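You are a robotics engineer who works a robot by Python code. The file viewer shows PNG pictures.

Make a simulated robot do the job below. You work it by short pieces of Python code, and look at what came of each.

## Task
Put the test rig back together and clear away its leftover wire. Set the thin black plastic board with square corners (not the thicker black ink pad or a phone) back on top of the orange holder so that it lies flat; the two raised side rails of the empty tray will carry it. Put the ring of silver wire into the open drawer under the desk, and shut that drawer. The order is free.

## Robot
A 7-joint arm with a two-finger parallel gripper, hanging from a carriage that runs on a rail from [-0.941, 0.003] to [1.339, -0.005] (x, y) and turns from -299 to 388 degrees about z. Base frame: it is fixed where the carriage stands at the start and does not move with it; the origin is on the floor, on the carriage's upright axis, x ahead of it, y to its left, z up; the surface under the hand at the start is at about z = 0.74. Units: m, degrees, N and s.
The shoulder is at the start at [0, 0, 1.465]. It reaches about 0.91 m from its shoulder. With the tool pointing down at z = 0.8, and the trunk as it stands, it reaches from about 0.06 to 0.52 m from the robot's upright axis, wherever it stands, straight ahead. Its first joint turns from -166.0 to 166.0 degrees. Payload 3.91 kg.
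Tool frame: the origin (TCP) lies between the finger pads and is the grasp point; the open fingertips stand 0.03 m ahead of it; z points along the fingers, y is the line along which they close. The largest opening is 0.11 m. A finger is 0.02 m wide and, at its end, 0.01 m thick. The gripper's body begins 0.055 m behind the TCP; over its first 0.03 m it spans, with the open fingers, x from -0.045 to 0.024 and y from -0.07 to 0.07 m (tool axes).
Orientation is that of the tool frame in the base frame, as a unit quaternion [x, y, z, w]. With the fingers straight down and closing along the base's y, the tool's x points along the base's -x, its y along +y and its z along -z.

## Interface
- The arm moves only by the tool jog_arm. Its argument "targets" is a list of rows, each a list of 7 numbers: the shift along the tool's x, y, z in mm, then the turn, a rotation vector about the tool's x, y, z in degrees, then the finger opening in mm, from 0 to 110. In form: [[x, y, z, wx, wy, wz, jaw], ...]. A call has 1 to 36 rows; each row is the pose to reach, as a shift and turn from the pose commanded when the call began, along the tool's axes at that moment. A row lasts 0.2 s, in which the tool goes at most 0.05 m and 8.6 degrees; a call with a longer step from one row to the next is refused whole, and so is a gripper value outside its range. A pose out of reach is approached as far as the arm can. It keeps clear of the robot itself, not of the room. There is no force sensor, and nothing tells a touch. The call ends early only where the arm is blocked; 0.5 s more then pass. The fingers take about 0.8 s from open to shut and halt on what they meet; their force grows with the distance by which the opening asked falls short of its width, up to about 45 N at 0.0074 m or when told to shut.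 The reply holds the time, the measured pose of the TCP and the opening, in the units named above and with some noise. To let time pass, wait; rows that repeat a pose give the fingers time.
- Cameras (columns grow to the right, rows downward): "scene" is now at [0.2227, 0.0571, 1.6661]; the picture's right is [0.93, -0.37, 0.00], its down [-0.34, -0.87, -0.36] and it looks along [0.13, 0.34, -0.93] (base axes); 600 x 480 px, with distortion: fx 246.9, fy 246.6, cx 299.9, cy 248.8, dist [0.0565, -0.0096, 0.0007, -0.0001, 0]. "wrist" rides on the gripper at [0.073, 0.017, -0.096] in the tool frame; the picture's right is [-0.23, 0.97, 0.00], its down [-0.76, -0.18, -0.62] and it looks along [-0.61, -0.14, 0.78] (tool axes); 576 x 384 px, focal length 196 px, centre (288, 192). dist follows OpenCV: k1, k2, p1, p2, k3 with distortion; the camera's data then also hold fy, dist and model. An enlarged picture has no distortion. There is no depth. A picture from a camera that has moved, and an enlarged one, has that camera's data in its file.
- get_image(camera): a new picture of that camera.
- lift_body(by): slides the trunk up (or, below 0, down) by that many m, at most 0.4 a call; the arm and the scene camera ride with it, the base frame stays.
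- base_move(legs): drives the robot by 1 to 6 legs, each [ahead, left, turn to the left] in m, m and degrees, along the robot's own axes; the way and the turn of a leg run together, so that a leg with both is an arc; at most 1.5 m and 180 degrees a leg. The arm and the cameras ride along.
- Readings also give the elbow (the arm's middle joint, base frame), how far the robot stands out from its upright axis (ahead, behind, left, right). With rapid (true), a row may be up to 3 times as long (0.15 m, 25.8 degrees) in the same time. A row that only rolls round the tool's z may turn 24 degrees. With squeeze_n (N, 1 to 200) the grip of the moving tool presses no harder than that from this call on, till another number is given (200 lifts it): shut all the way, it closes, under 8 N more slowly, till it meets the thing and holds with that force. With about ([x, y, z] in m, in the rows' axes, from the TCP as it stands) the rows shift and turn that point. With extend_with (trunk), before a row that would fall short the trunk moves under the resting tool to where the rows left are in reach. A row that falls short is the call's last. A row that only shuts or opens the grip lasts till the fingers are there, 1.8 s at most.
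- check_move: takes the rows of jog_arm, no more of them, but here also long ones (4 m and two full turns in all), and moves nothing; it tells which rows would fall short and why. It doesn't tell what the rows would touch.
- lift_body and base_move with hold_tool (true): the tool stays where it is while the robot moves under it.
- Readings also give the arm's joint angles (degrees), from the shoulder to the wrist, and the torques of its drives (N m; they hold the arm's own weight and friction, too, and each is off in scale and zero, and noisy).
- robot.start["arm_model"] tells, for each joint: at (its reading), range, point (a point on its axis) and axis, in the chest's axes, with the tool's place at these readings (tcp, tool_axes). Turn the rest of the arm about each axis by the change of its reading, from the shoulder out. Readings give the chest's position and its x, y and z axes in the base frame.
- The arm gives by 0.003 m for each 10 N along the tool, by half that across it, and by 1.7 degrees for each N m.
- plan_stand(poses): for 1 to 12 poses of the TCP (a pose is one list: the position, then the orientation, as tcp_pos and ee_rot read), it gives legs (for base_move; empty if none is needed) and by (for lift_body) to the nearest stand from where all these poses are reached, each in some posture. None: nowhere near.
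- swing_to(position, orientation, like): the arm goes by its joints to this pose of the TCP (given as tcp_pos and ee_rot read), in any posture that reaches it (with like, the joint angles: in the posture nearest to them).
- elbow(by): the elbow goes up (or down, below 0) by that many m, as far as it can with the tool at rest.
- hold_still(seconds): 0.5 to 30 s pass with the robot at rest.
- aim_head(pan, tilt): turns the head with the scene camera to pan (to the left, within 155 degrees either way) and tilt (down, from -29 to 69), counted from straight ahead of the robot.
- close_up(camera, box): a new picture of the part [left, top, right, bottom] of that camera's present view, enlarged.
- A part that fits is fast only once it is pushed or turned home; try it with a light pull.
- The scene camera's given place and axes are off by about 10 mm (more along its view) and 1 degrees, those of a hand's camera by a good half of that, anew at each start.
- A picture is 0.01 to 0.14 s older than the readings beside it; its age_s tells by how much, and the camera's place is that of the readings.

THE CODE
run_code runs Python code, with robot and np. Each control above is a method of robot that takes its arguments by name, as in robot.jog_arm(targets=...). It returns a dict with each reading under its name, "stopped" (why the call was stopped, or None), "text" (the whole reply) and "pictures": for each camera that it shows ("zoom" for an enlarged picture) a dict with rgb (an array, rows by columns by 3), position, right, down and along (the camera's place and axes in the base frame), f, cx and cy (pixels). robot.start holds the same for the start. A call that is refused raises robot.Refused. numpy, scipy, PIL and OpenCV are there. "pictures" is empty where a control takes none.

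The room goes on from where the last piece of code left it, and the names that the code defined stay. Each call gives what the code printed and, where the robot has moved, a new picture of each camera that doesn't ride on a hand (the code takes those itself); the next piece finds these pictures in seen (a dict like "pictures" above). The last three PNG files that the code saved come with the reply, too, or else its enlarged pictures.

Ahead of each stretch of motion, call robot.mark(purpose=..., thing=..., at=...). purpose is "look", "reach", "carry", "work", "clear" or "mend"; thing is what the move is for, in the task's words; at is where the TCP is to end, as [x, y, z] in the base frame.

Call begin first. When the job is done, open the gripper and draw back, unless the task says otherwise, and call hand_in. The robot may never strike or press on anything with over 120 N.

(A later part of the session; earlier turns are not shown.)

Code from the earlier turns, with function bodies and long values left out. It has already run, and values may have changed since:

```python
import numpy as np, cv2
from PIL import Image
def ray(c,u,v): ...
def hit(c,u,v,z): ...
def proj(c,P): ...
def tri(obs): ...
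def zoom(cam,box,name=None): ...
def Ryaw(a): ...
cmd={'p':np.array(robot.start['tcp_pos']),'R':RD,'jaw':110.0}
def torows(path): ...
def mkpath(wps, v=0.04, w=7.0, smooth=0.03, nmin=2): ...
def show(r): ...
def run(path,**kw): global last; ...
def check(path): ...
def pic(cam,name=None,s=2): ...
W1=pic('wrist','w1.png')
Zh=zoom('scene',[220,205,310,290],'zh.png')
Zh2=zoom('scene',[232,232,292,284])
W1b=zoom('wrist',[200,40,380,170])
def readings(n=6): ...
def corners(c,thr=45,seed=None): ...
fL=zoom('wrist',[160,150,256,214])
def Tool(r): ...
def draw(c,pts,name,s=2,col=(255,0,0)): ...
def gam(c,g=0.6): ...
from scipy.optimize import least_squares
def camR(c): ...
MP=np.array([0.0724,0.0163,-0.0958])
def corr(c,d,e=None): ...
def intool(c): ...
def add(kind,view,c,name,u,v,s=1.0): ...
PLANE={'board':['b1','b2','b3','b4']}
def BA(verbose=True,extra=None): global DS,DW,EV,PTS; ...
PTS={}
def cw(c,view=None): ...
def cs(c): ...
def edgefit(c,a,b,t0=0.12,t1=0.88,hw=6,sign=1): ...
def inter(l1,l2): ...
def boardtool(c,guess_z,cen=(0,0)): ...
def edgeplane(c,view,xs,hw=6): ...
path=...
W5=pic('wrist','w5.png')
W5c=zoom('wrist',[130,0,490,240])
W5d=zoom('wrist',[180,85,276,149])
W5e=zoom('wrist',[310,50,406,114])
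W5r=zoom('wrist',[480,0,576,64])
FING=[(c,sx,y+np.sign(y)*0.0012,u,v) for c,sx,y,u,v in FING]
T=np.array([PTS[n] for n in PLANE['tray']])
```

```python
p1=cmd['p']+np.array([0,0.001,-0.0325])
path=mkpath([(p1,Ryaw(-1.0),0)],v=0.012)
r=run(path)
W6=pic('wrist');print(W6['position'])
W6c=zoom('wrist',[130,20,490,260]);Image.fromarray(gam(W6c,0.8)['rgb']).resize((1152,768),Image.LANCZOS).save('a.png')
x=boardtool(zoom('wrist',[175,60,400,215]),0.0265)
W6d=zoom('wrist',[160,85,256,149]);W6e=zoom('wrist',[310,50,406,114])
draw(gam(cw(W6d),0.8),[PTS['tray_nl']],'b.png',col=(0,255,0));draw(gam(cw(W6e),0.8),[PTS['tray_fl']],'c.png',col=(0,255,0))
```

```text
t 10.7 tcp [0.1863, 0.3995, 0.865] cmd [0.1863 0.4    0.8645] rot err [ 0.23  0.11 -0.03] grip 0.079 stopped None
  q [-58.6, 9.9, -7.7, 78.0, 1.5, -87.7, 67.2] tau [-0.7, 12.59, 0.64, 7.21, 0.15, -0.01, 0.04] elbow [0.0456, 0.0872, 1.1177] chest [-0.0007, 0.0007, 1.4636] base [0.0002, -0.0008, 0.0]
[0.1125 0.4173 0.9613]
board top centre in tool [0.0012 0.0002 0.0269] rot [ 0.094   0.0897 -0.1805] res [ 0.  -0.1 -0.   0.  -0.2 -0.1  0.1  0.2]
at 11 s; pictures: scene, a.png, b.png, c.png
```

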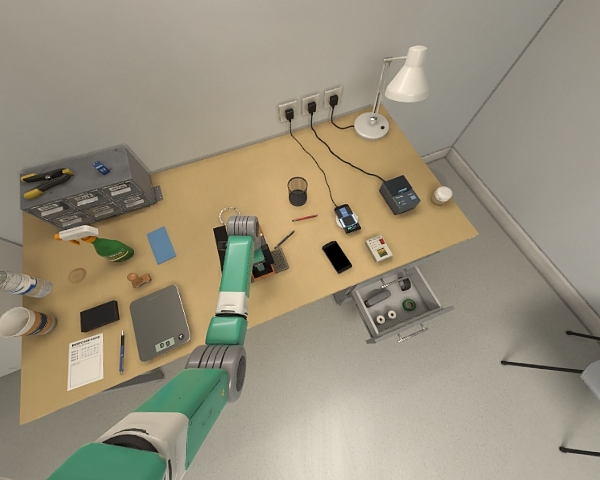

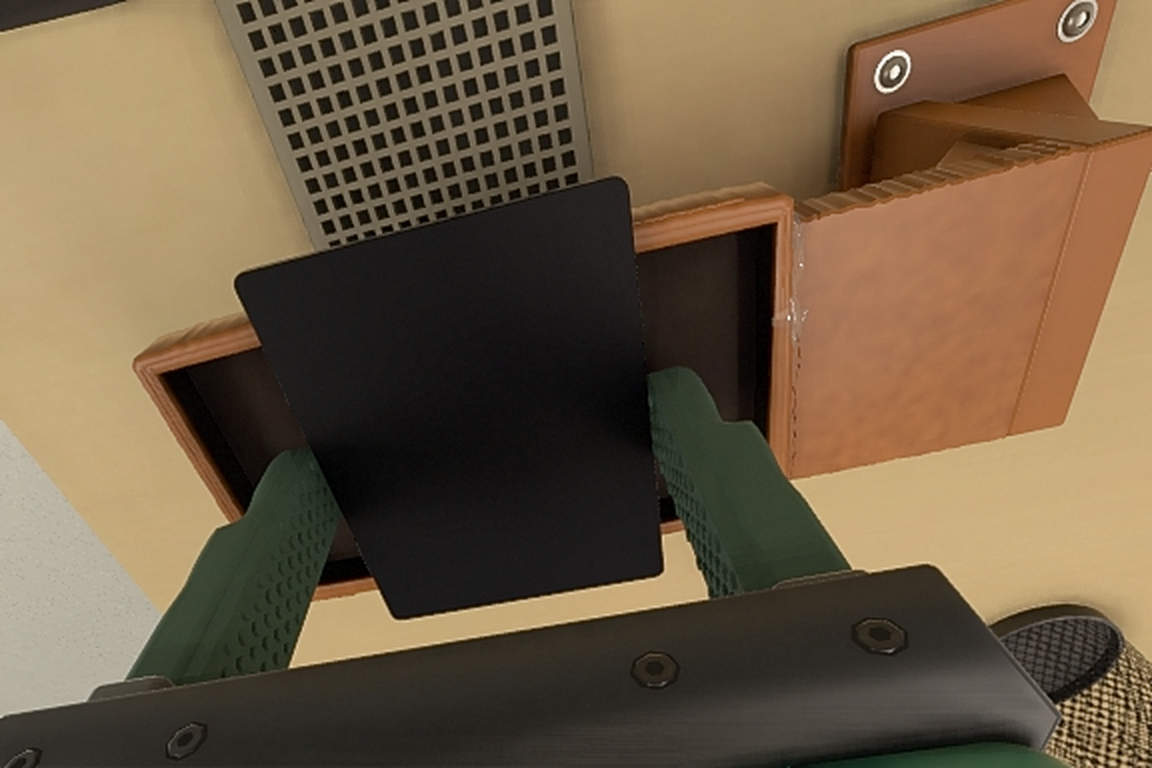

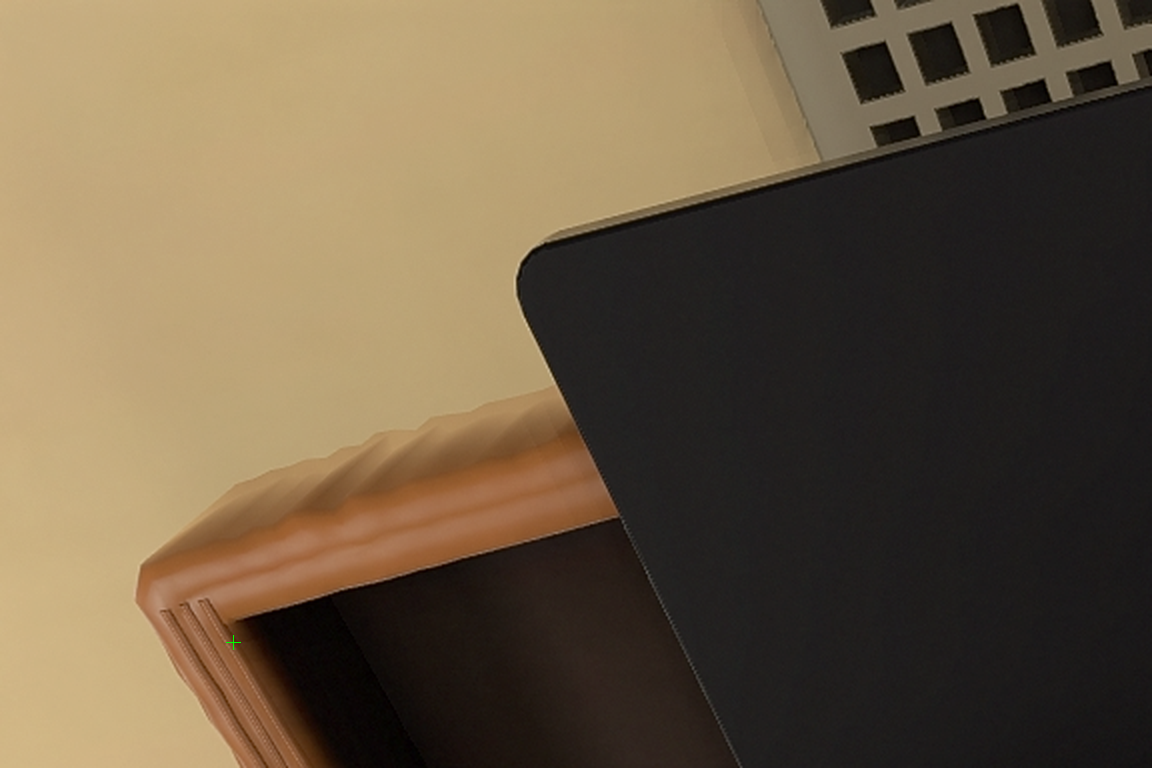

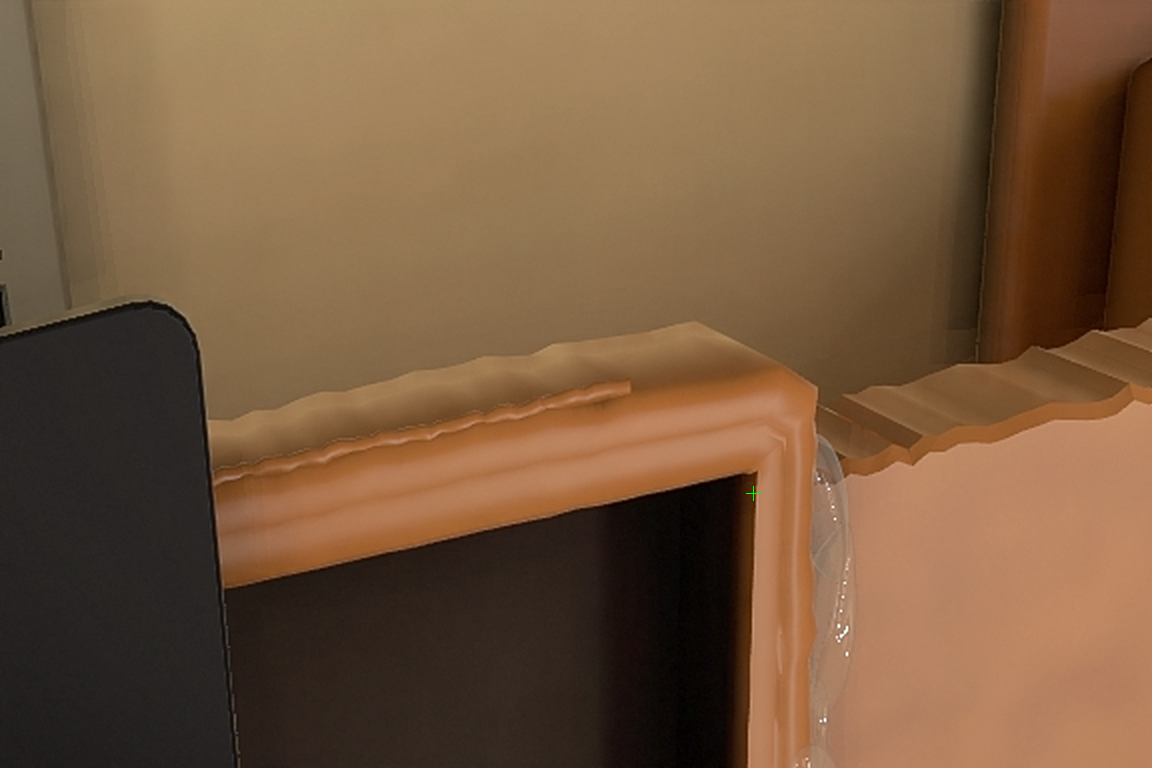

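```python
add('w','W6',W6d,'tray_nl',226/2,623/2,2);add('w','W6',W6e,'tray_fl',757/2,472/2,2)
add('w','W6',W6c,'bolt1',892/2,71/2,1.5);add('w','W6',W6c,'bolt2',1077/2,19/2,1.5)
s=BA(extra=lambda P:[(P['b1'][2]-0.7438)/0.0005])
for zt in(0.029,0.031,0.033,0.035):
    a=hit(corr(intool(W6d),DW),226/2,623/2,zt);b=hit(corr(intool(W6e),DW),757/2,472/2,zt);print(zt,a,b,np.linalg.norm(a-b))
print(np.linalg.norm(PTS['tray_fl']-PTS['tray_nl']))
x=boardtool(zoom('wrist',[175,60,400,215]),0.0265)
zs=zoom('scene',[235,235,295,283]);Image.fromarray(zs['rgb']).resize((1200,958),Image.LANCZOS).save('a.png')
```

```text
cost 10.177611995436486 DW [ 0.0055  0.0052 -0.0088] [ 0.1745  0.2144 -0.248 ] DS [-0.0033 -0.0052 -0.0035] [ 0.6015 -0.5067  0.55  ] fg [ 0.0002 -0.0002]
b1 [0.3076 0.2947 0.7437] [0.0006 0.0006 0.0005]
b2 [0.4009 0.2602 0.7436] [0.0009 0.0007 0.0005]
b3 [0.3736 0.1855 0.7436] [0.0008 0.0008 0.0005]
b4 [0.28   0.2196 0.7436] [0.0006 0.0007 0.0005]
bolt1 [0.1423 0.529  0.7489] [0.001  0.0023 0.0046]
bolt2 [0.1424 0.5767 0.7489] [0.0011 0.003  0.0046]
post_l [0.1533 0.5427 0.828 ] [0.0016 0.0047 0.0069]
sty [0.2583 0.4523 0.744 ] [0.0009 0.0019 0.0053]
tray_fl [0.1506 0.4691 0.8349] [0.0006 0.0007 0.0014]
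tray_fr [0.2195 0.466  0.8349] [0.0009 0.001  0.0014]
tray_nl [0.1488 0.3328 0.8349] [0.0006 0.0007 0.0014]
tray_nr [0.217  0.3326 0.8349] [0.0006 0.0007 0.0014]
0.029 [ 0.0351 -0.067   0.029 ] [0.0362 0.0679 0.029 ] 0.13492760525089018
0.031 [ 0.0346 -0.0683  0.031 ] [0.0356 0.0686 0.031 ] 0.13692848096084076
0.033 [ 0.034  -0.0696  0.033 ] [0.0351 0.0693 0.033 ] 0.1389293566707914
0.035 [ 0.0334 -0.0709  0.035 ] [0.0345 0.07   0.035 ] 0.14093023238074204
0.13634984857991705
board top centre in tool [0.0012 0.0002 0.0268] rot [ 0.0297  0.1116 -0.1996] res [ 0.1 -0.3 -0.1  0.1 -0.2 -0.1  0.1  0.3]
at 11 s; pictures: a.png
```

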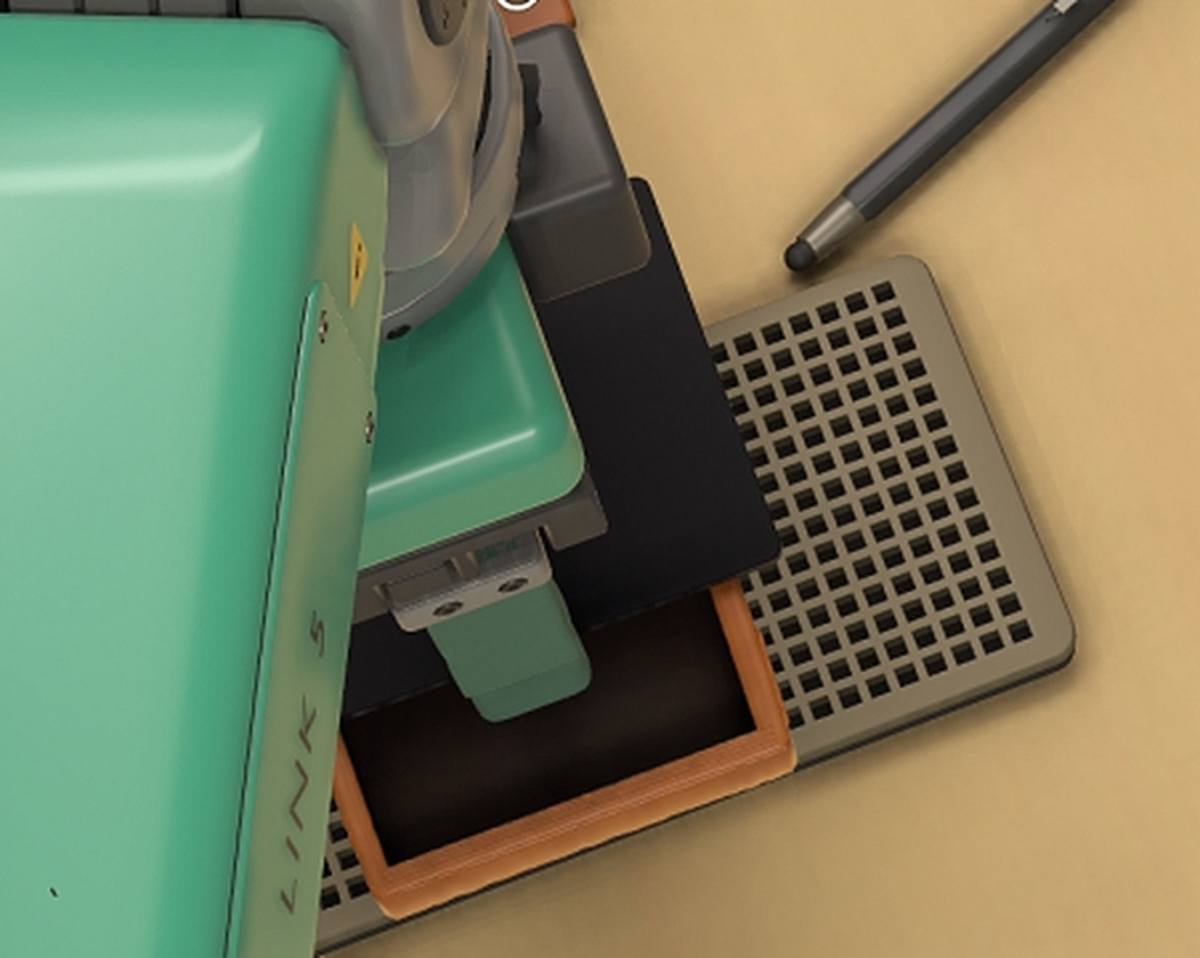

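```python
def ortho(c,xr,yr,z,res=0.0005,grid=0.05,name=None):
    xs=np.arange(xr[0],xr[1],res);ys=np.arange(yr[1],yr[0],-res)
    X,Y=np.meshgrid(xs,ys);P=np.stack([X,Y,np.full_like(X,z)],-1)
    uv=proj(c,P.reshape(-1,3)).reshape(2,*X.shape).astype(np.float32)-0.5
    im=cv2.remap(c['rgb'],uv[0],uv[1],cv2.INTER_CUBIC)
    for gx in np.arange(np.ceil(xr[0]/grid)*grid,xr[1],grid):
        u=int(round((gx-xr[0])/res));im[::4,min(u,im.shape[1]-1)]=(0,255,255);cv2.putText(im,'%.2f'%gx,(u+2,12),0,0.4,(255,0,0),1)
    for gy in np.arange(np.ceil(yr[0]/grid)*grid,yr[1],grid):
        v=int(round((yr[1]-gy)/res));im[min(v,im.shape[0]-1),::4]=(0,255,255);cv2.putText(im,'%.2f'%gy,(2,v-2),0,0.4,(255,0,0),1)
    if name: Image.fromarray(im).save(name)
    return im
ortho(cs(Zh),(0.03,0.27),(0.5,0.73),0.743,0.0003,0.02,'a.png')
Zd=zoom('scene',[345,255,460,350]);Image.fromarray(gam(Zd,0.8)['rgb']).resize((1200,958),Image.LANCZOS).save('b.png')
Image.fromarray(gam(W1)['rgb'][150:230,240:340]).resize((1000,800),Image.LANCZOS).save('c.png')
```

```text
at 11 s; pictures: a.png, b.png, c.png
```

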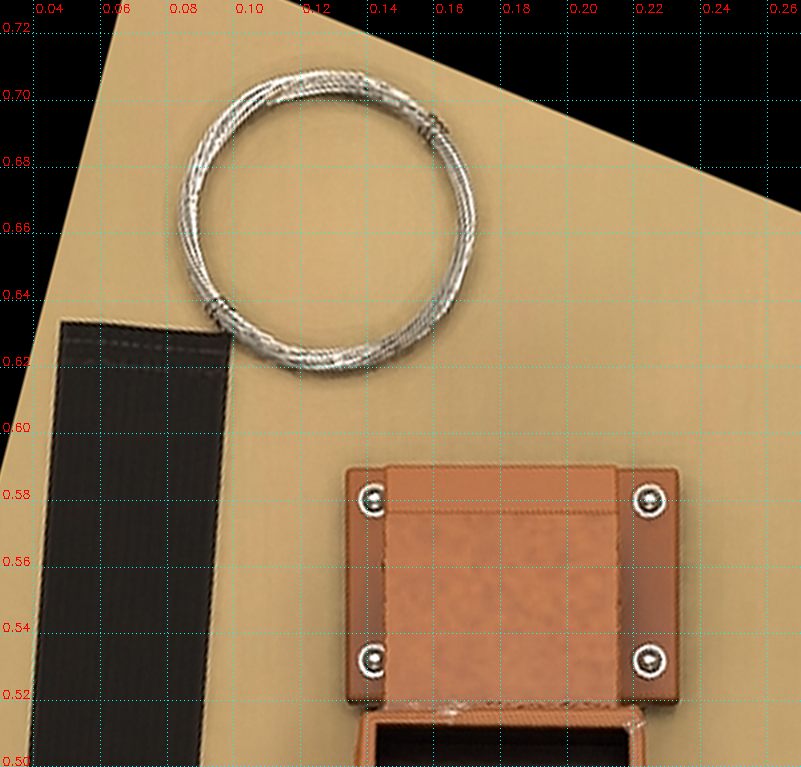

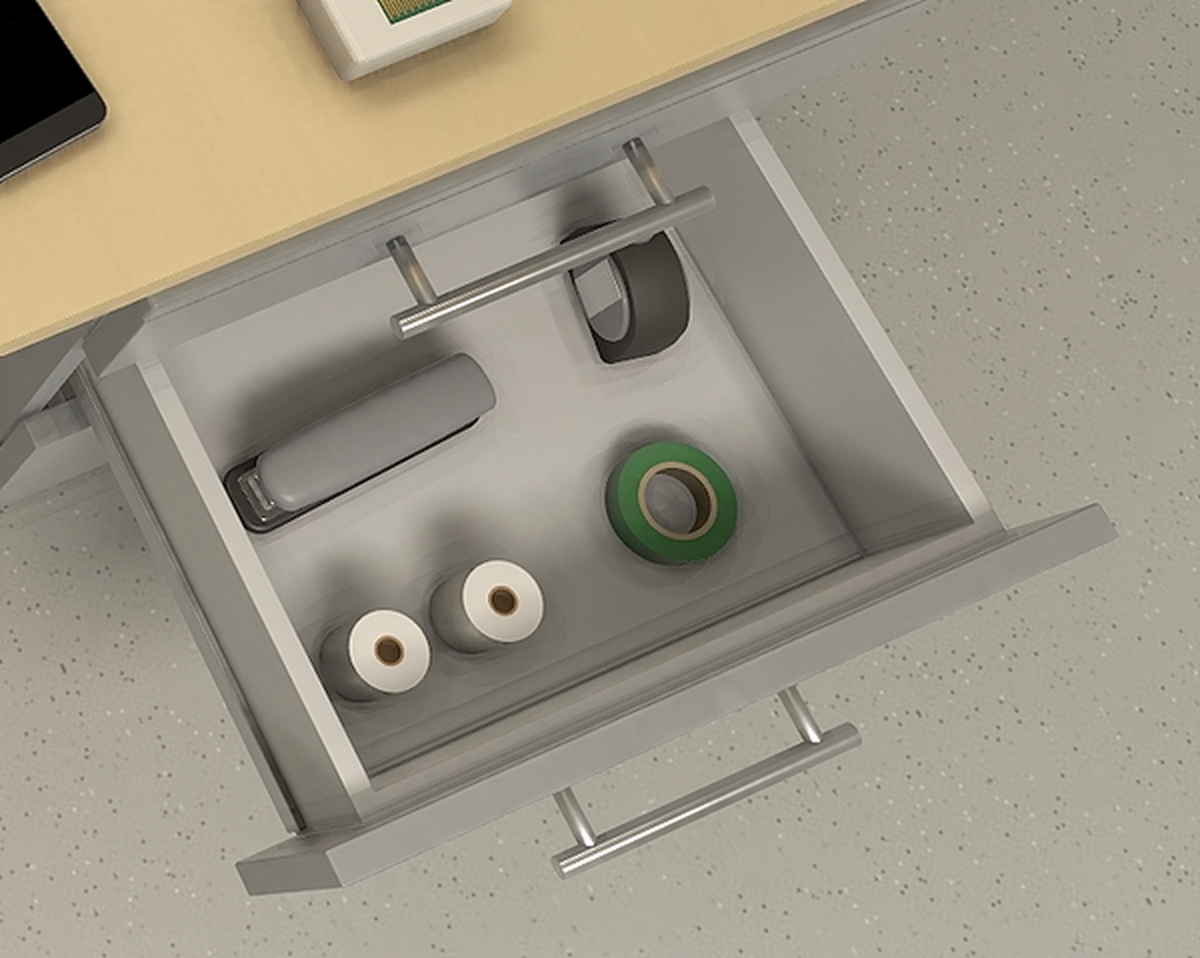

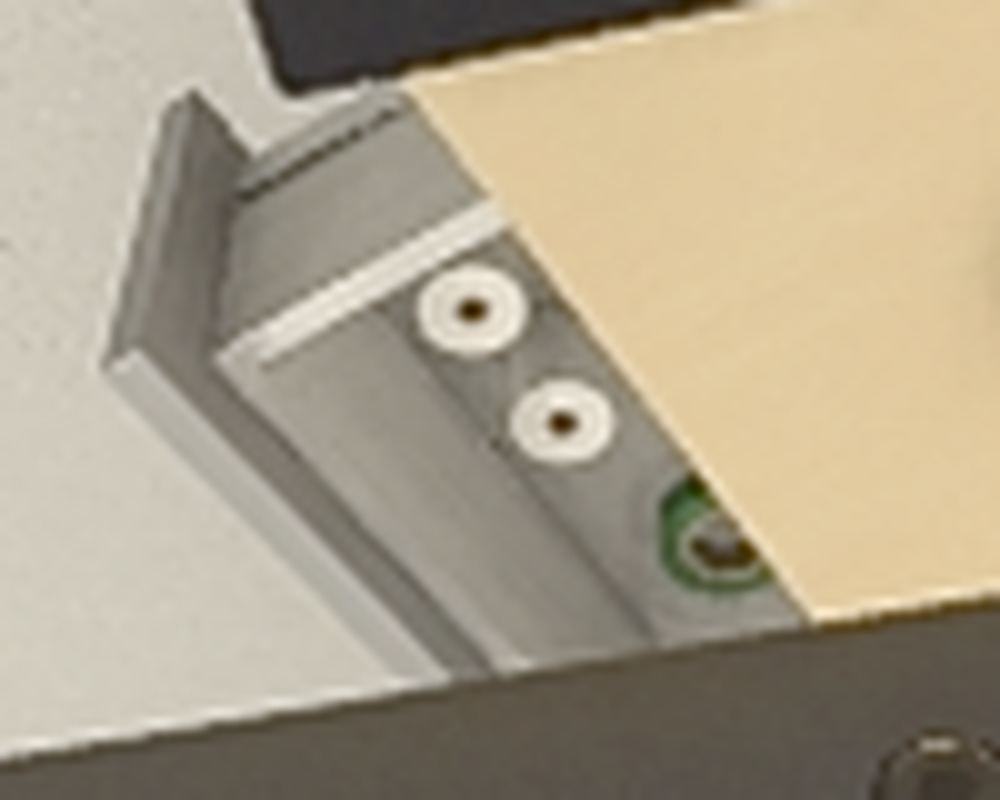

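```python
def w1(u,v): return 240+u/10,150+v/10
for n,a,b in [('spool1',(389,650),(472,310)),('spool2',(503,600),(563,423)),('green',(677,500),(725,545)),('front_tl_out',(344,885),(103,366)),('front_tl_in',(327,850),(135,348)),('front_bl_in',(236,864),(190,88)),('wall_l_in',(371,790),(262,370))]:
    add('s','S0',Zd,n,a[0]/2,a[1]/2,1.2);add('w','W1',W1,n,*w1(*b),0.4)
add('w','W1',fL,'front_tl_out',1081/2,447/2,1.0);add('w','W1',fL,'front_tl_in',1127/2,422/2,1.0)
add('w','W1',W1b,'front_bl_in',397/2,703/2,1.0)
add('w','W5',W5r,'tie',1003/2,150/2,3);add('s','S0',Zh,'tie',132,21.5,1.0)
PLANE['spool']=['spool1','spool2'];PLANE['ft']=['front_tl_out','front_tl_in']
EX=lambda P:[(P['b1'][2]-0.7438)/0.0005,(P['tie'][2]-0.744)/0.002]
s=BA(extra=EX)
zt=PTS['front_tl_out'][2]
for n,(u,v),zz in [('front_tr_out',(1117,537),zt),('front_tr_in',(1097,504),zt),('wall_r_in',(973,521),PTS['wall_l_in'][2]),('wall_r_far',(730,118),PTS['wall_l_in'][2]),('wall_l_far',(157,360),PTS['wall_l_in'][2])]:
    print(n,hit(cs(Zd),u/2,v/2,zz))
for zz in (0.40,0.42,0.44,0.46,0.48,0.5): print(zz,'floor corner',hit(cs(Zd),865/2,554/2,zz),'handle',hit(cs(Zd),562/2,867/2,zz),hit(cs(Zd),857/2,733/2,zz),'post root',hit(cs(Zd),562/2,792/2,zz))
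```

```text
cost 16.343434717050098 DW [ 0.0054  0.0051 -0.0088] [ 0.1256  0.2434 -0.2489] DS [ 0.0007 -0.0077 -0.004 ] [ 0.458  -0.7423  0.5534] fg [ 0.0002 -0.0002]
b1 [0.3075 0.2946 0.7437] [0.0006 0.0006 0.0005]
b2 [0.401  0.2602 0.7436] [0.0009 0.0007 0.0005]
b3 [0.3737 0.1854 0.7436] [0.0008 0.0008 0.0005]
b4 [0.28   0.2196 0.7436] [0.0006 0.0006 0.0005]
bolt1 [0.142  0.5276 0.7522] [0.001  0.0019 0.0036]
bolt2 [0.1422 0.5748 0.7522] [0.001  0.0025 0.0036]
front_bl_in [ 0.5347 -0.0236  0.2858] [0.0035 0.004  0.0085]
front_tl_in [ 0.5374 -0.0234  0.4563] [0.0025 0.003  0.0044]
front_tl_out [ 0.5373 -0.0391  0.4563] [0.0025 0.0031 0.0044]
green [0.82   0.0525 0.3334] [0.0057 0.0036 0.0082]
post_l [0.1532 0.5422 0.8287] [0.0016 0.0045 0.0066]
spool1 [0.6331 0.0426 0.3702] [0.0038 0.0032 0.0067]
spool2 [0.6976 0.0427 0.3702] [0.0043 0.0033 0.0067]
sty [0.2581 0.4521 0.7448] [0.0009 0.0018 0.0053]
tie [0.1597 0.6908 0.744 ] [0.0012 0.0023 0.0018]
tray_fl [0.1506 0.4691 0.8351] [0.0006 0.0007 0.0013]
tray_fr [0.2195 0.4661 0.8351] [0.0009 0.001  0.0013]
tray_nl [0.1489 0.3329 0.8351] [0.0006 0.0007 0.0013]
tray_nr [0.2171 0.3326 0.8351] [0.0006 0.0006 0.0013]
wall_l_in [ 0.5768 -0.0085  0.4317] [0.0033 0.0032 0.0062]
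front_tr_out [ 0.9479 -0.0386  0.4563]
front_tr_in [ 0.9481 -0.0221  0.4563]
wall_r_in [ 0.9031 -0.0084  0.4317]
wall_r_far [0.9031 0.2115 0.4317]
wall_l_far [0.5749 0.2096 0.4317]
0.4 floor corner [ 0.8624 -0.004   0.4   ] handle [ 0.6512 -0.0751  0.4   ] [ 0.8126 -0.0749  0.4   ] post root [ 0.6682 -0.0457  0.4   ]
0.42 floor corner [ 0.8524 -0.003   0.42  ] handle [ 0.6445 -0.0729  0.42  ] [ 0.8034 -0.0728  0.42  ] post root [ 0.6613 -0.044   0.42  ]
0.44 floor corner [ 0.8424 -0.002   0.44  ] handle [ 0.6378 -0.0707  0.44  ] [ 0.7942 -0.0706  0.44  ] post root [ 0.6543 -0.0423  0.44  ]
0.46 floor corner [ 0.8324 -0.0009  0.46  ] handle [ 0.6311 -0.0686  0.46  ] [ 0.785  -0.0685  0.46  ] post root [ 0.6474 -0.0406  0.46  ]
0.48 floor corner [0.8224 0.0001 0.48  ] handle [ 0.6244 -0.0664  0.48  ] [ 0.7757 -0.0663  0.48  ] post root [ 0.6404 -0.0389  0.48  ]
0.5 floor corner [0.8124 0.0012 0.5   ] handle [ 0.6177 -0.0643  0.5   ] [ 0.7665 -0.0642  0.5   ] post root [ 0.6334 -0.0372  0.5   ]
at 11 s; pictures: none, as the robot has not moved
```

```python
ortho(gam(cs(Zd),0.8),(0.52,1.0),(-0.1,0.3),0.32,0.0005,0.05,'a.png')
ortho(gam(cs(Zd),0.8),(0.52,1.0),(-0.1,0.3),0.36,0.0005,0.05,'b.png')
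for zz in (0.5,0.52,0.54,0.56,0.58): print(zz,'upper handle',hit(cs(Zd),400/2,327/2,zz),hit(cs(Zd),712/2,198/2,zz),'root',hit(cs(Zd),397/2,243/2,zz))
for zz in (0.62,0.64,0.66,0.7):print(zz,'upper front top',hit(cs(Zd),148/2,297/2,zz))
print('upper front bottom',hit(cs(Zd),97/2,378/2,0.46))
def pose(p,R): return [*map(float,p),*map(float,R.as_quat())]
for nm,ps in dict(ring=[pose([0.128,0.663,0.77],Ryaw(0)),pose([0.128,0.663,0.83],Ryaw(0))],
   ringnear=[pose([0.128,0.622,0.77],Ryaw(0)),pose([0.128,0.622,0.83],Ryaw(0))],
   drawer=[pose([0.77,0.1,0.35],Ryaw(0)),pose([0.77,0.1,0.55],Ryaw(0)),pose([0.74,-0.1,0.45],Ryaw(0)),pose([0.74,0.12,0.45],Ryaw(0))]).items():
    print(nm,robot.plan_stand(poses=ps)['text'])
```

```text
0.5 upper handle [0.6684 0.1726 0.5   ] [0.8366 0.1719 0.5   ] root [0.6868 0.2089 0.5   ]
0.52 upper handle [0.6608 0.1707 0.52  ] [0.8262 0.17   0.52  ] root [0.6789 0.2064 0.52  ]
0.54 upper handle [0.6533 0.1688 0.54  ] [0.8157 0.1681 0.54  ] root [0.671  0.2039 0.54  ]
0.56 upper handle [0.6457 0.1669 0.56  ] [0.8053 0.1662 0.56  ] root [0.6632 0.2014 0.56  ]
0.58 upper handle [0.6382 0.165  0.58  ] [0.7949 0.1644 0.58  ] root [0.6553 0.1989 0.58  ]
0.62 upper front top [0.5305 0.2128 0.62  ]
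0.64 upper front top [0.5248 0.21   0.64  ]
0.66 upper front top [0.519  0.2071 0.66  ]
0.7 upper front top [0.5074 0.2014 0.7   ]
upper front bottom [0.5361 0.2092 0.46  ]
ring legs: None
by: None
ringnear legs: [[0.0785, -0.0003, 0.0]]
by: -0.3
drawer legs: [[0.6035, -0.0022, 0.0]]
by: -0.3
at 11 s; pictures: scene, a.png, b.png
```

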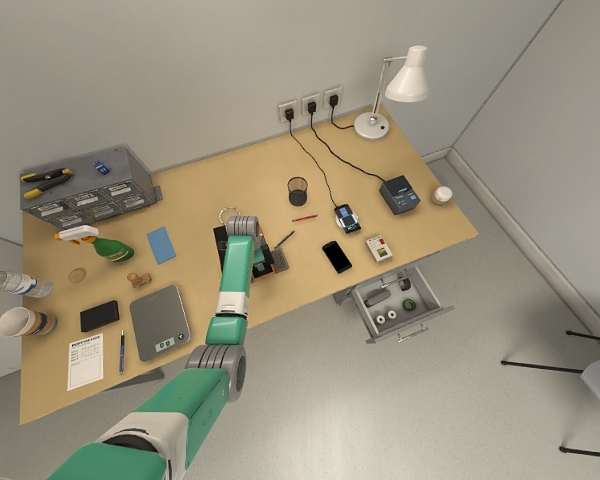

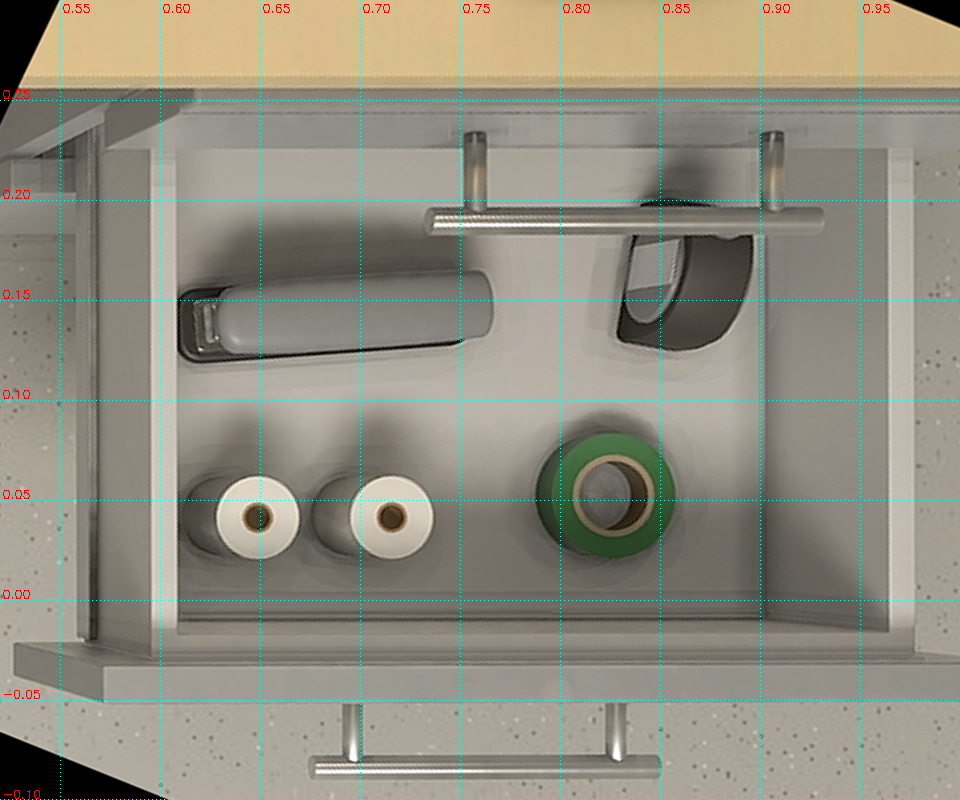

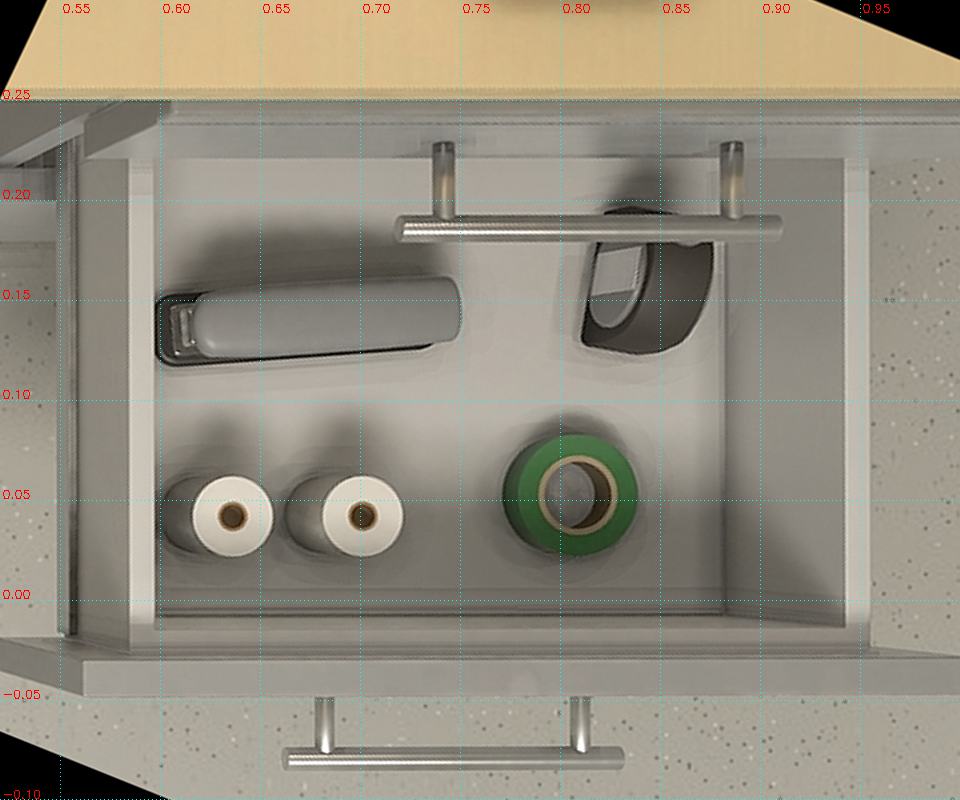

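```python
robot.mark(purpose='clear',thing='thin black plastic board',at=[0.186,0.40,0.905])
r=run([(cmd['p'],cmd['R'],104)])
x=boardtool(zoom('wrist',[175,60,400,215]),0.0265)
if r['grip_width']>0.1 and abs(x[2]-0.027)<0.003:
    robot.mark(purpose='reach',thing='ring of silver wire',at=[0.128,0.663,0.771])
    path=mkpath([(cmd['p']+[0,0,0.05],cmd['R'],104),([0.15,0.565,0.92],Ryaw(-10),106)],v=0.035,smooth=0.02)
    for p_,R_,j in path: print(p_)
    c=check(path)
    if 'every row' in c['text']:
        r=run(path)
        W7=pic('wrist','w7.png')
        zs=zoom('scene',[225,225,295,281]);Image.fromarray(zs['rgb']).resize((1200,958),Image.LANCZOS).save('a.png')
```

```text
t 11.3 tcp [0.1863, 0.3995, 0.8651] cmd [0.1863 0.4    0.8645] rot err [ 0.23  0.11 -0.03] grip 0.1041 stopped None
  q [-58.6, 9.9, -7.7, 78.0, 1.5, -87.7, 67.2] tau [-0.2, 12.38, 0.41, 7.72, 0.11, -0.07, 0.11] elbow [0.0456, 0.0872, 1.1177] chest [-0.0007, 0.0007, 1.4636] base [0.0002, -0.0008, 0.0]
board top centre in tool [0.0012 0.0003 0.0281] rot [ 0.2242  0.2271 -0.2322] res [ 0.2 -0.6 -0.4  0.3 -0.2 -0.2  0.3  0.5]
[0.1863 0.4    0.8719]
[0.1863 0.4    0.894 ]
[0.1836 0.4124 0.9135]
[0.177  0.4424 0.9159]
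[0.1701 0.4738 0.917 ]
[0.1632 0.5051 0.918 ]
[0.1563 0.5362 0.919 ]
[0.1516 0.5578 0.9198]
[0.15  0.565 0.92 ]
every row is in reach
t 13.6 tcp [0.1501, 0.5646, 0.9208] cmd [0.15  0.565 0.92 ] rot err [-0.08  0.35  0.13] grip 0.1055 stopped None
  q [-72.4, 37.9, -5.9, 44.8, 3.9, -82.7, 86.4] tau [-0.62, 19.55, 0.59, 7.94, 0.11, -0.06, -0.03] elbow [0.0719, 0.2366, 1.2073] chest [0.0001, 0.0001, 1.4653] base [0.0002, -0.0008, 0.0]
at 14 s; pictures: scene, w7.png, a.png
```

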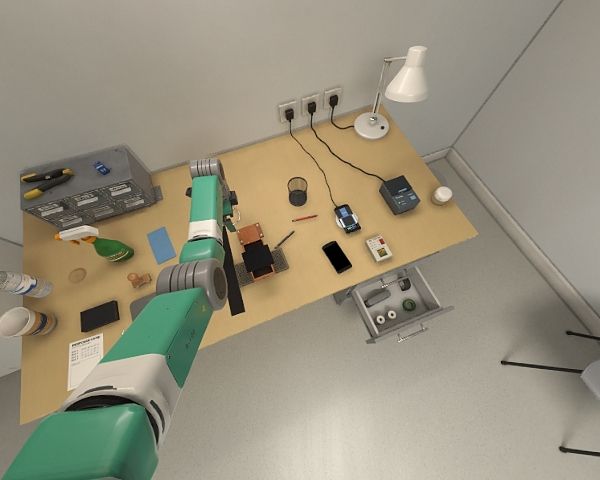

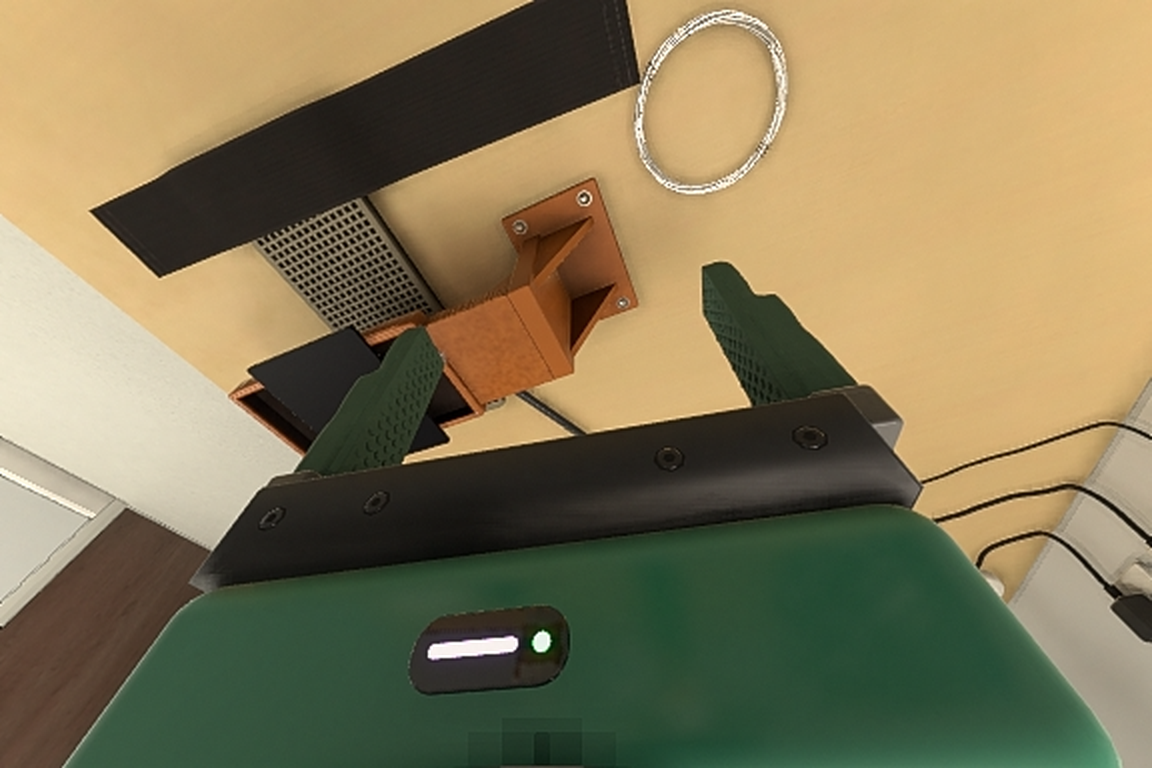

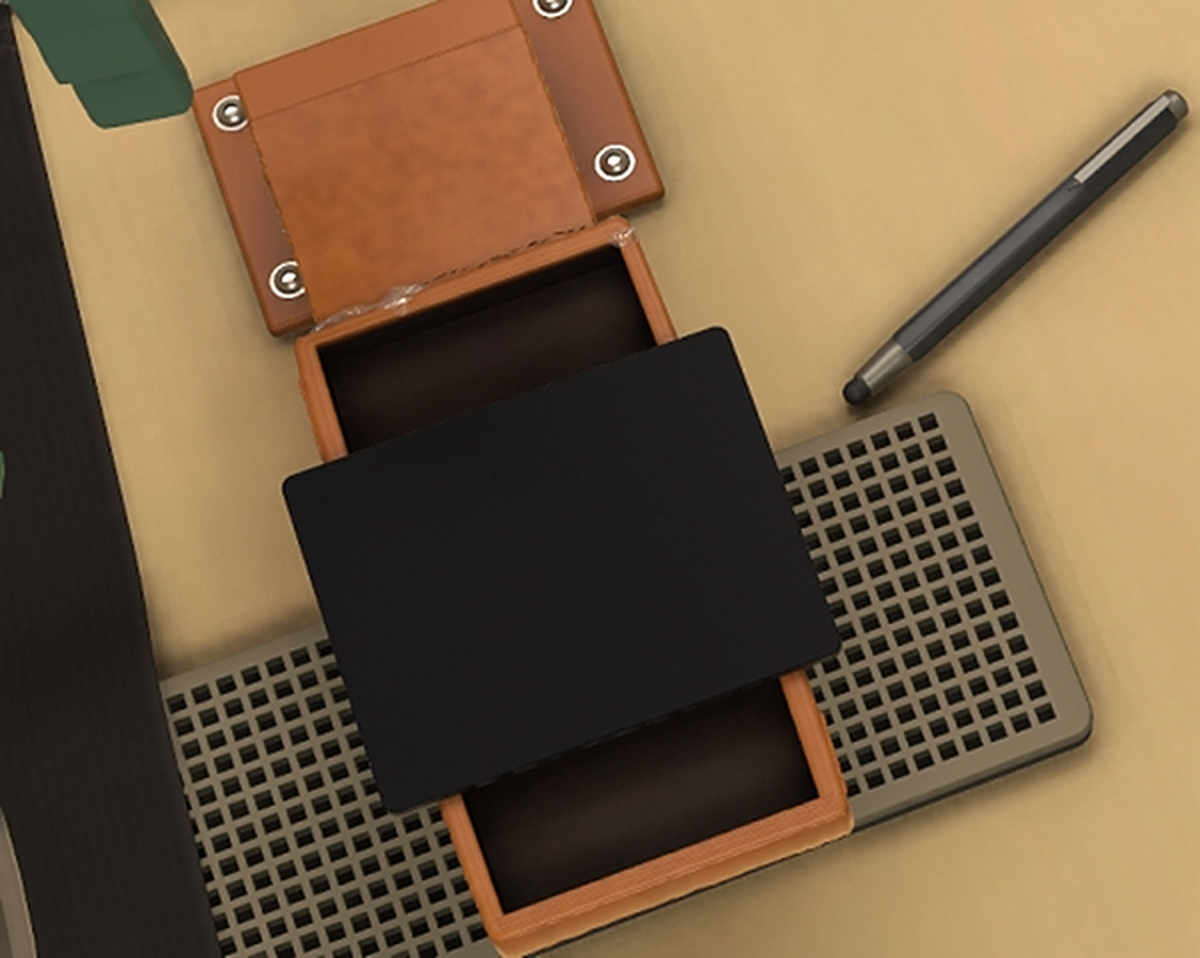

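```python
W7c=zoom('wrist',[270,0,430,110]);ortho(cw(W7c),(0.06,0.2),(0.58,0.73),0.7435,0.0002,0.02,'a.png')
r=robot.lift_body(by=-0.365,hold_tool=True);last=r;show(r);print(r['text'])
```

```text
t 16.8 tcp [0.1501, 0.5641, 0.9208] cmd [0.15  0.565 0.92 ] rot err [-0.08  0.35  0.13] grip 0.1055 stopped None
  q [-71.8, 38.6, -5.2, 73.7, 3.8, -112.2, 87.1] tau [-0.92, 20.39, 0.05, 7.42, 0.14, 0.01, 0.04] elbow [0.0747, 0.2391, 1.0295] chest [-0.0003, -0.0001, 1.2864] base [0.0002, -0.0008, 0.0]
time_s: 16.8
tcp_pos: [0.1501, 0.5641, 0.9208]
ee_rot: [0.086, 0.996, -0.001, -0.003]
grip_width: 0.1055
joint angles: [-71.8, 38.6, -5.2, 73.7, 3.8, -112.2, 87.1]
joint torques: [-0.92, 20.39, 0.05, 7.42, 0.14, 0.01, 0.04]
elbow: [0.0747, 0.2391, 1.0295]
out of reach, approached as far as the arm can: row 1
trunk travel left (down, up): [-0.206, 0.374]
robot x, y, heading: [0.0002, -0.0008, 0.0]
stands out: [0.315, 0.094, 0.632, 0.096]
chest position: [-0.0003, -0.0001, 1.2864]
chest axes: [[1.0, 0.0, 0.0], [0.0, 1.0, 0.0], [0.0, 0.0, 1.0]]
head pan, tilt: [68.3, 68.8]
at 17 s; pictures: scene, a.png
```

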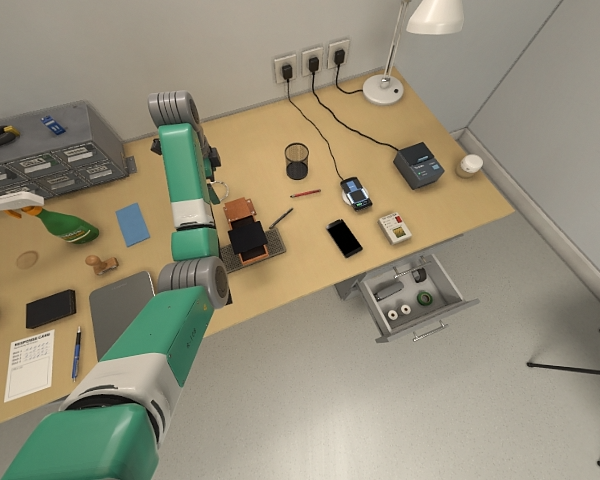

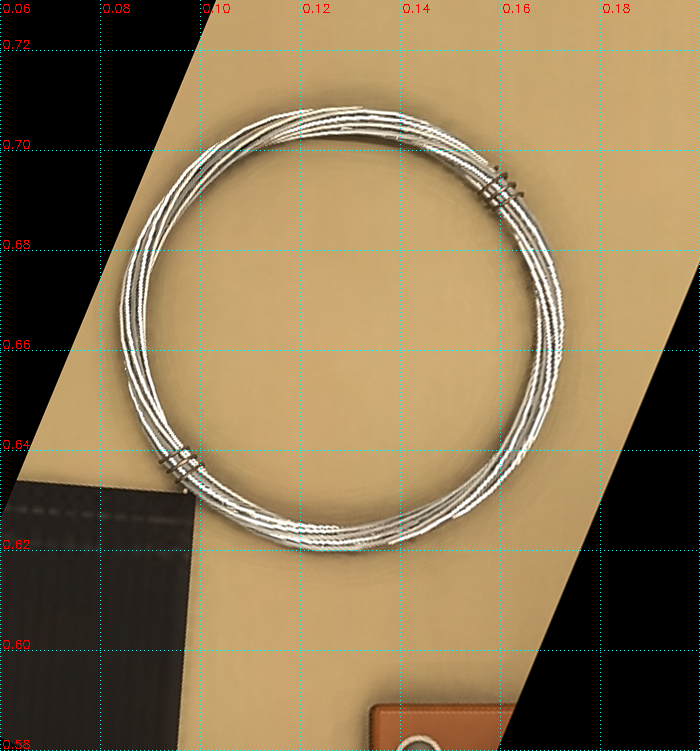

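```python
path=mkpath([([0.1283,0.6641,0.972],Ryaw(-10),106)],v=0.035)
c=check(path)
if 'every row' in c['text']:
    r=run(path)
    print(r['trunk travel left (down, up)'])
    W8=pic('wrist','w8.png')
    W8c=zoom('wrist',[200,20,380,140]);ortho(cw(W8c),(0.06,0.2),(0.58,0.73),0.7435,0.0002,0.02,'a.png');print(W8['position'])
```

```text
every row is in reach
t 18.3 tcp [0.1288, 0.6624, 0.9728] cmd [0.1283 0.6641 0.972 ] rot err [-0.2   0.36  0.13] grip 0.1055 stopped None
  q [-77.3, 61.8, -4.9, 39.1, 4.7, -101.0, 90.3] tau [-0.51, 24.11, 0.56, 8.01, 0.08, -0.14, 0.06] elbow [0.0685, 0.3227, 1.1529] chest [-0.0004, -0.0, 1.2865] base [0.0002, -0.0008, 0.0]
[-0.206, 0.374]
[0.0592 0.6911 1.0693]
at 18 s; pictures: scene, w8.png, a.png
```

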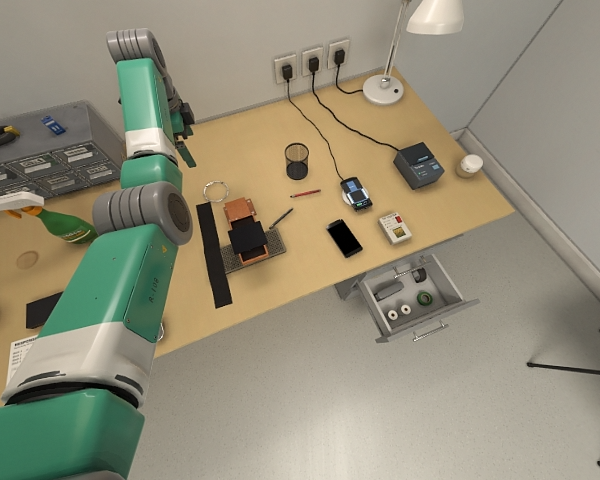

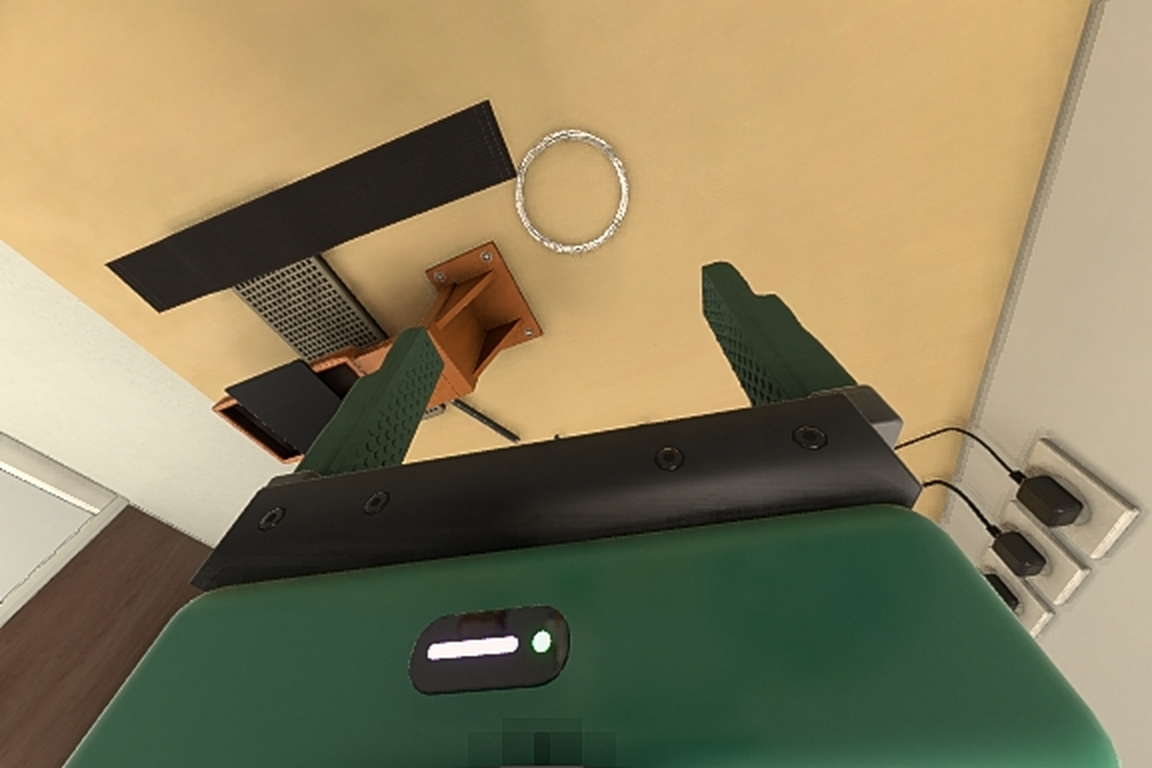

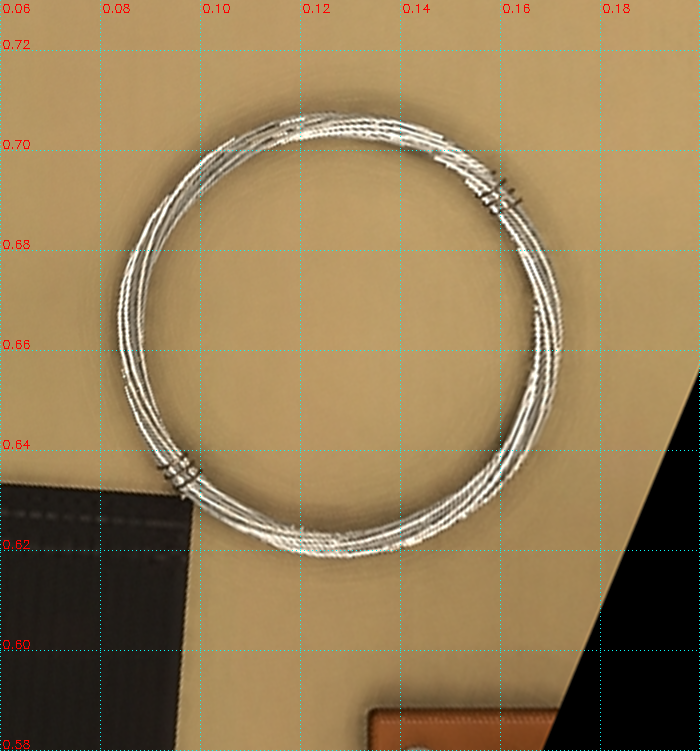

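```python
Zd2=zoom('scene',[350,250,485,355]);S2=pic('scene')
r=robot.lift_body(by=-0.187);last=r;cmd['p']=cmd['p']+[0,0,-0.187];show(r)
W9=pic('wrist','w9.png');print(W9['position'])
W9c=zoom('wrist',[170,40,410,220])
# ring in the tool frame
def ringfit(c,z0,cen=(0,0)):
    ct=corr(intool(c),DW);g=c['rgb'].astype(float)
    sat=(g[...,0]-g[...,2])/(g[...,0]+1)
    m=((sat<0.2)&(g[...,0]>70)&(g[...,0]>=g[...,1]-2)).astype(float)
    vs,us=np.nonzero(m);Q=np.array([hit(ct,u+.5,v+.5,z0) for u,v in zip(us,vs)])
    c0=np.array(cen,float);R0=0.0413
    for w_ in(0.012,0.008,0.006,0.005):
        d=np.linalg.norm(Q[:,:2]-c0,axis=1);q=Q[np.abs(d-R0)<w_,:2]
        s=least_squares(lambda x:np.linalg.norm(q-x[:2],axis=1)-x[2],[*c0,R0]);c0,R0=s.x[:2],s.x[2]
    return c0,R0,len(q)
for z0 in(0.038,0.042,0.046): print(z0,ringfit(W9c,z0))
ortho(cw(W9c),(0.06,0.2),(0.58,0.73),0.7435,0.0002,0.02,'a.png')
```

```text
t 20.9 tcp [0.1289, 0.6639, 0.7887] cmd [0.1283 0.6641 0.785 ] rot err [-0.08  0.35  0.13] grip 0.1055 stopped None
  q [-77.5, 61.7, -4.4, 39.4, 4.2, -101.1, 90.1] tau [-0.06, 23.22, 0.15, 7.41, 0.06, 0.0, 0.07] elbow [0.0696, 0.3272, 0.9636] chest [0.0005, -0.0009, 1.0983] base [0.0002, -0.0008, 0.0]
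[0.0599 0.6918 0.8827]
0.038 (array([0.0019, 0.0019]), np.float64(0.04050366920197263), 2368)
0.042 (array([-0.0001,  0.0014]), np.float64(0.04162993497801058), 2368)
0.046 (array([-0.0021,  0.0008]), np.float64(0.04275620075461973), 2368)
at 21 s; pictures: scene, w9.png, a.png
```

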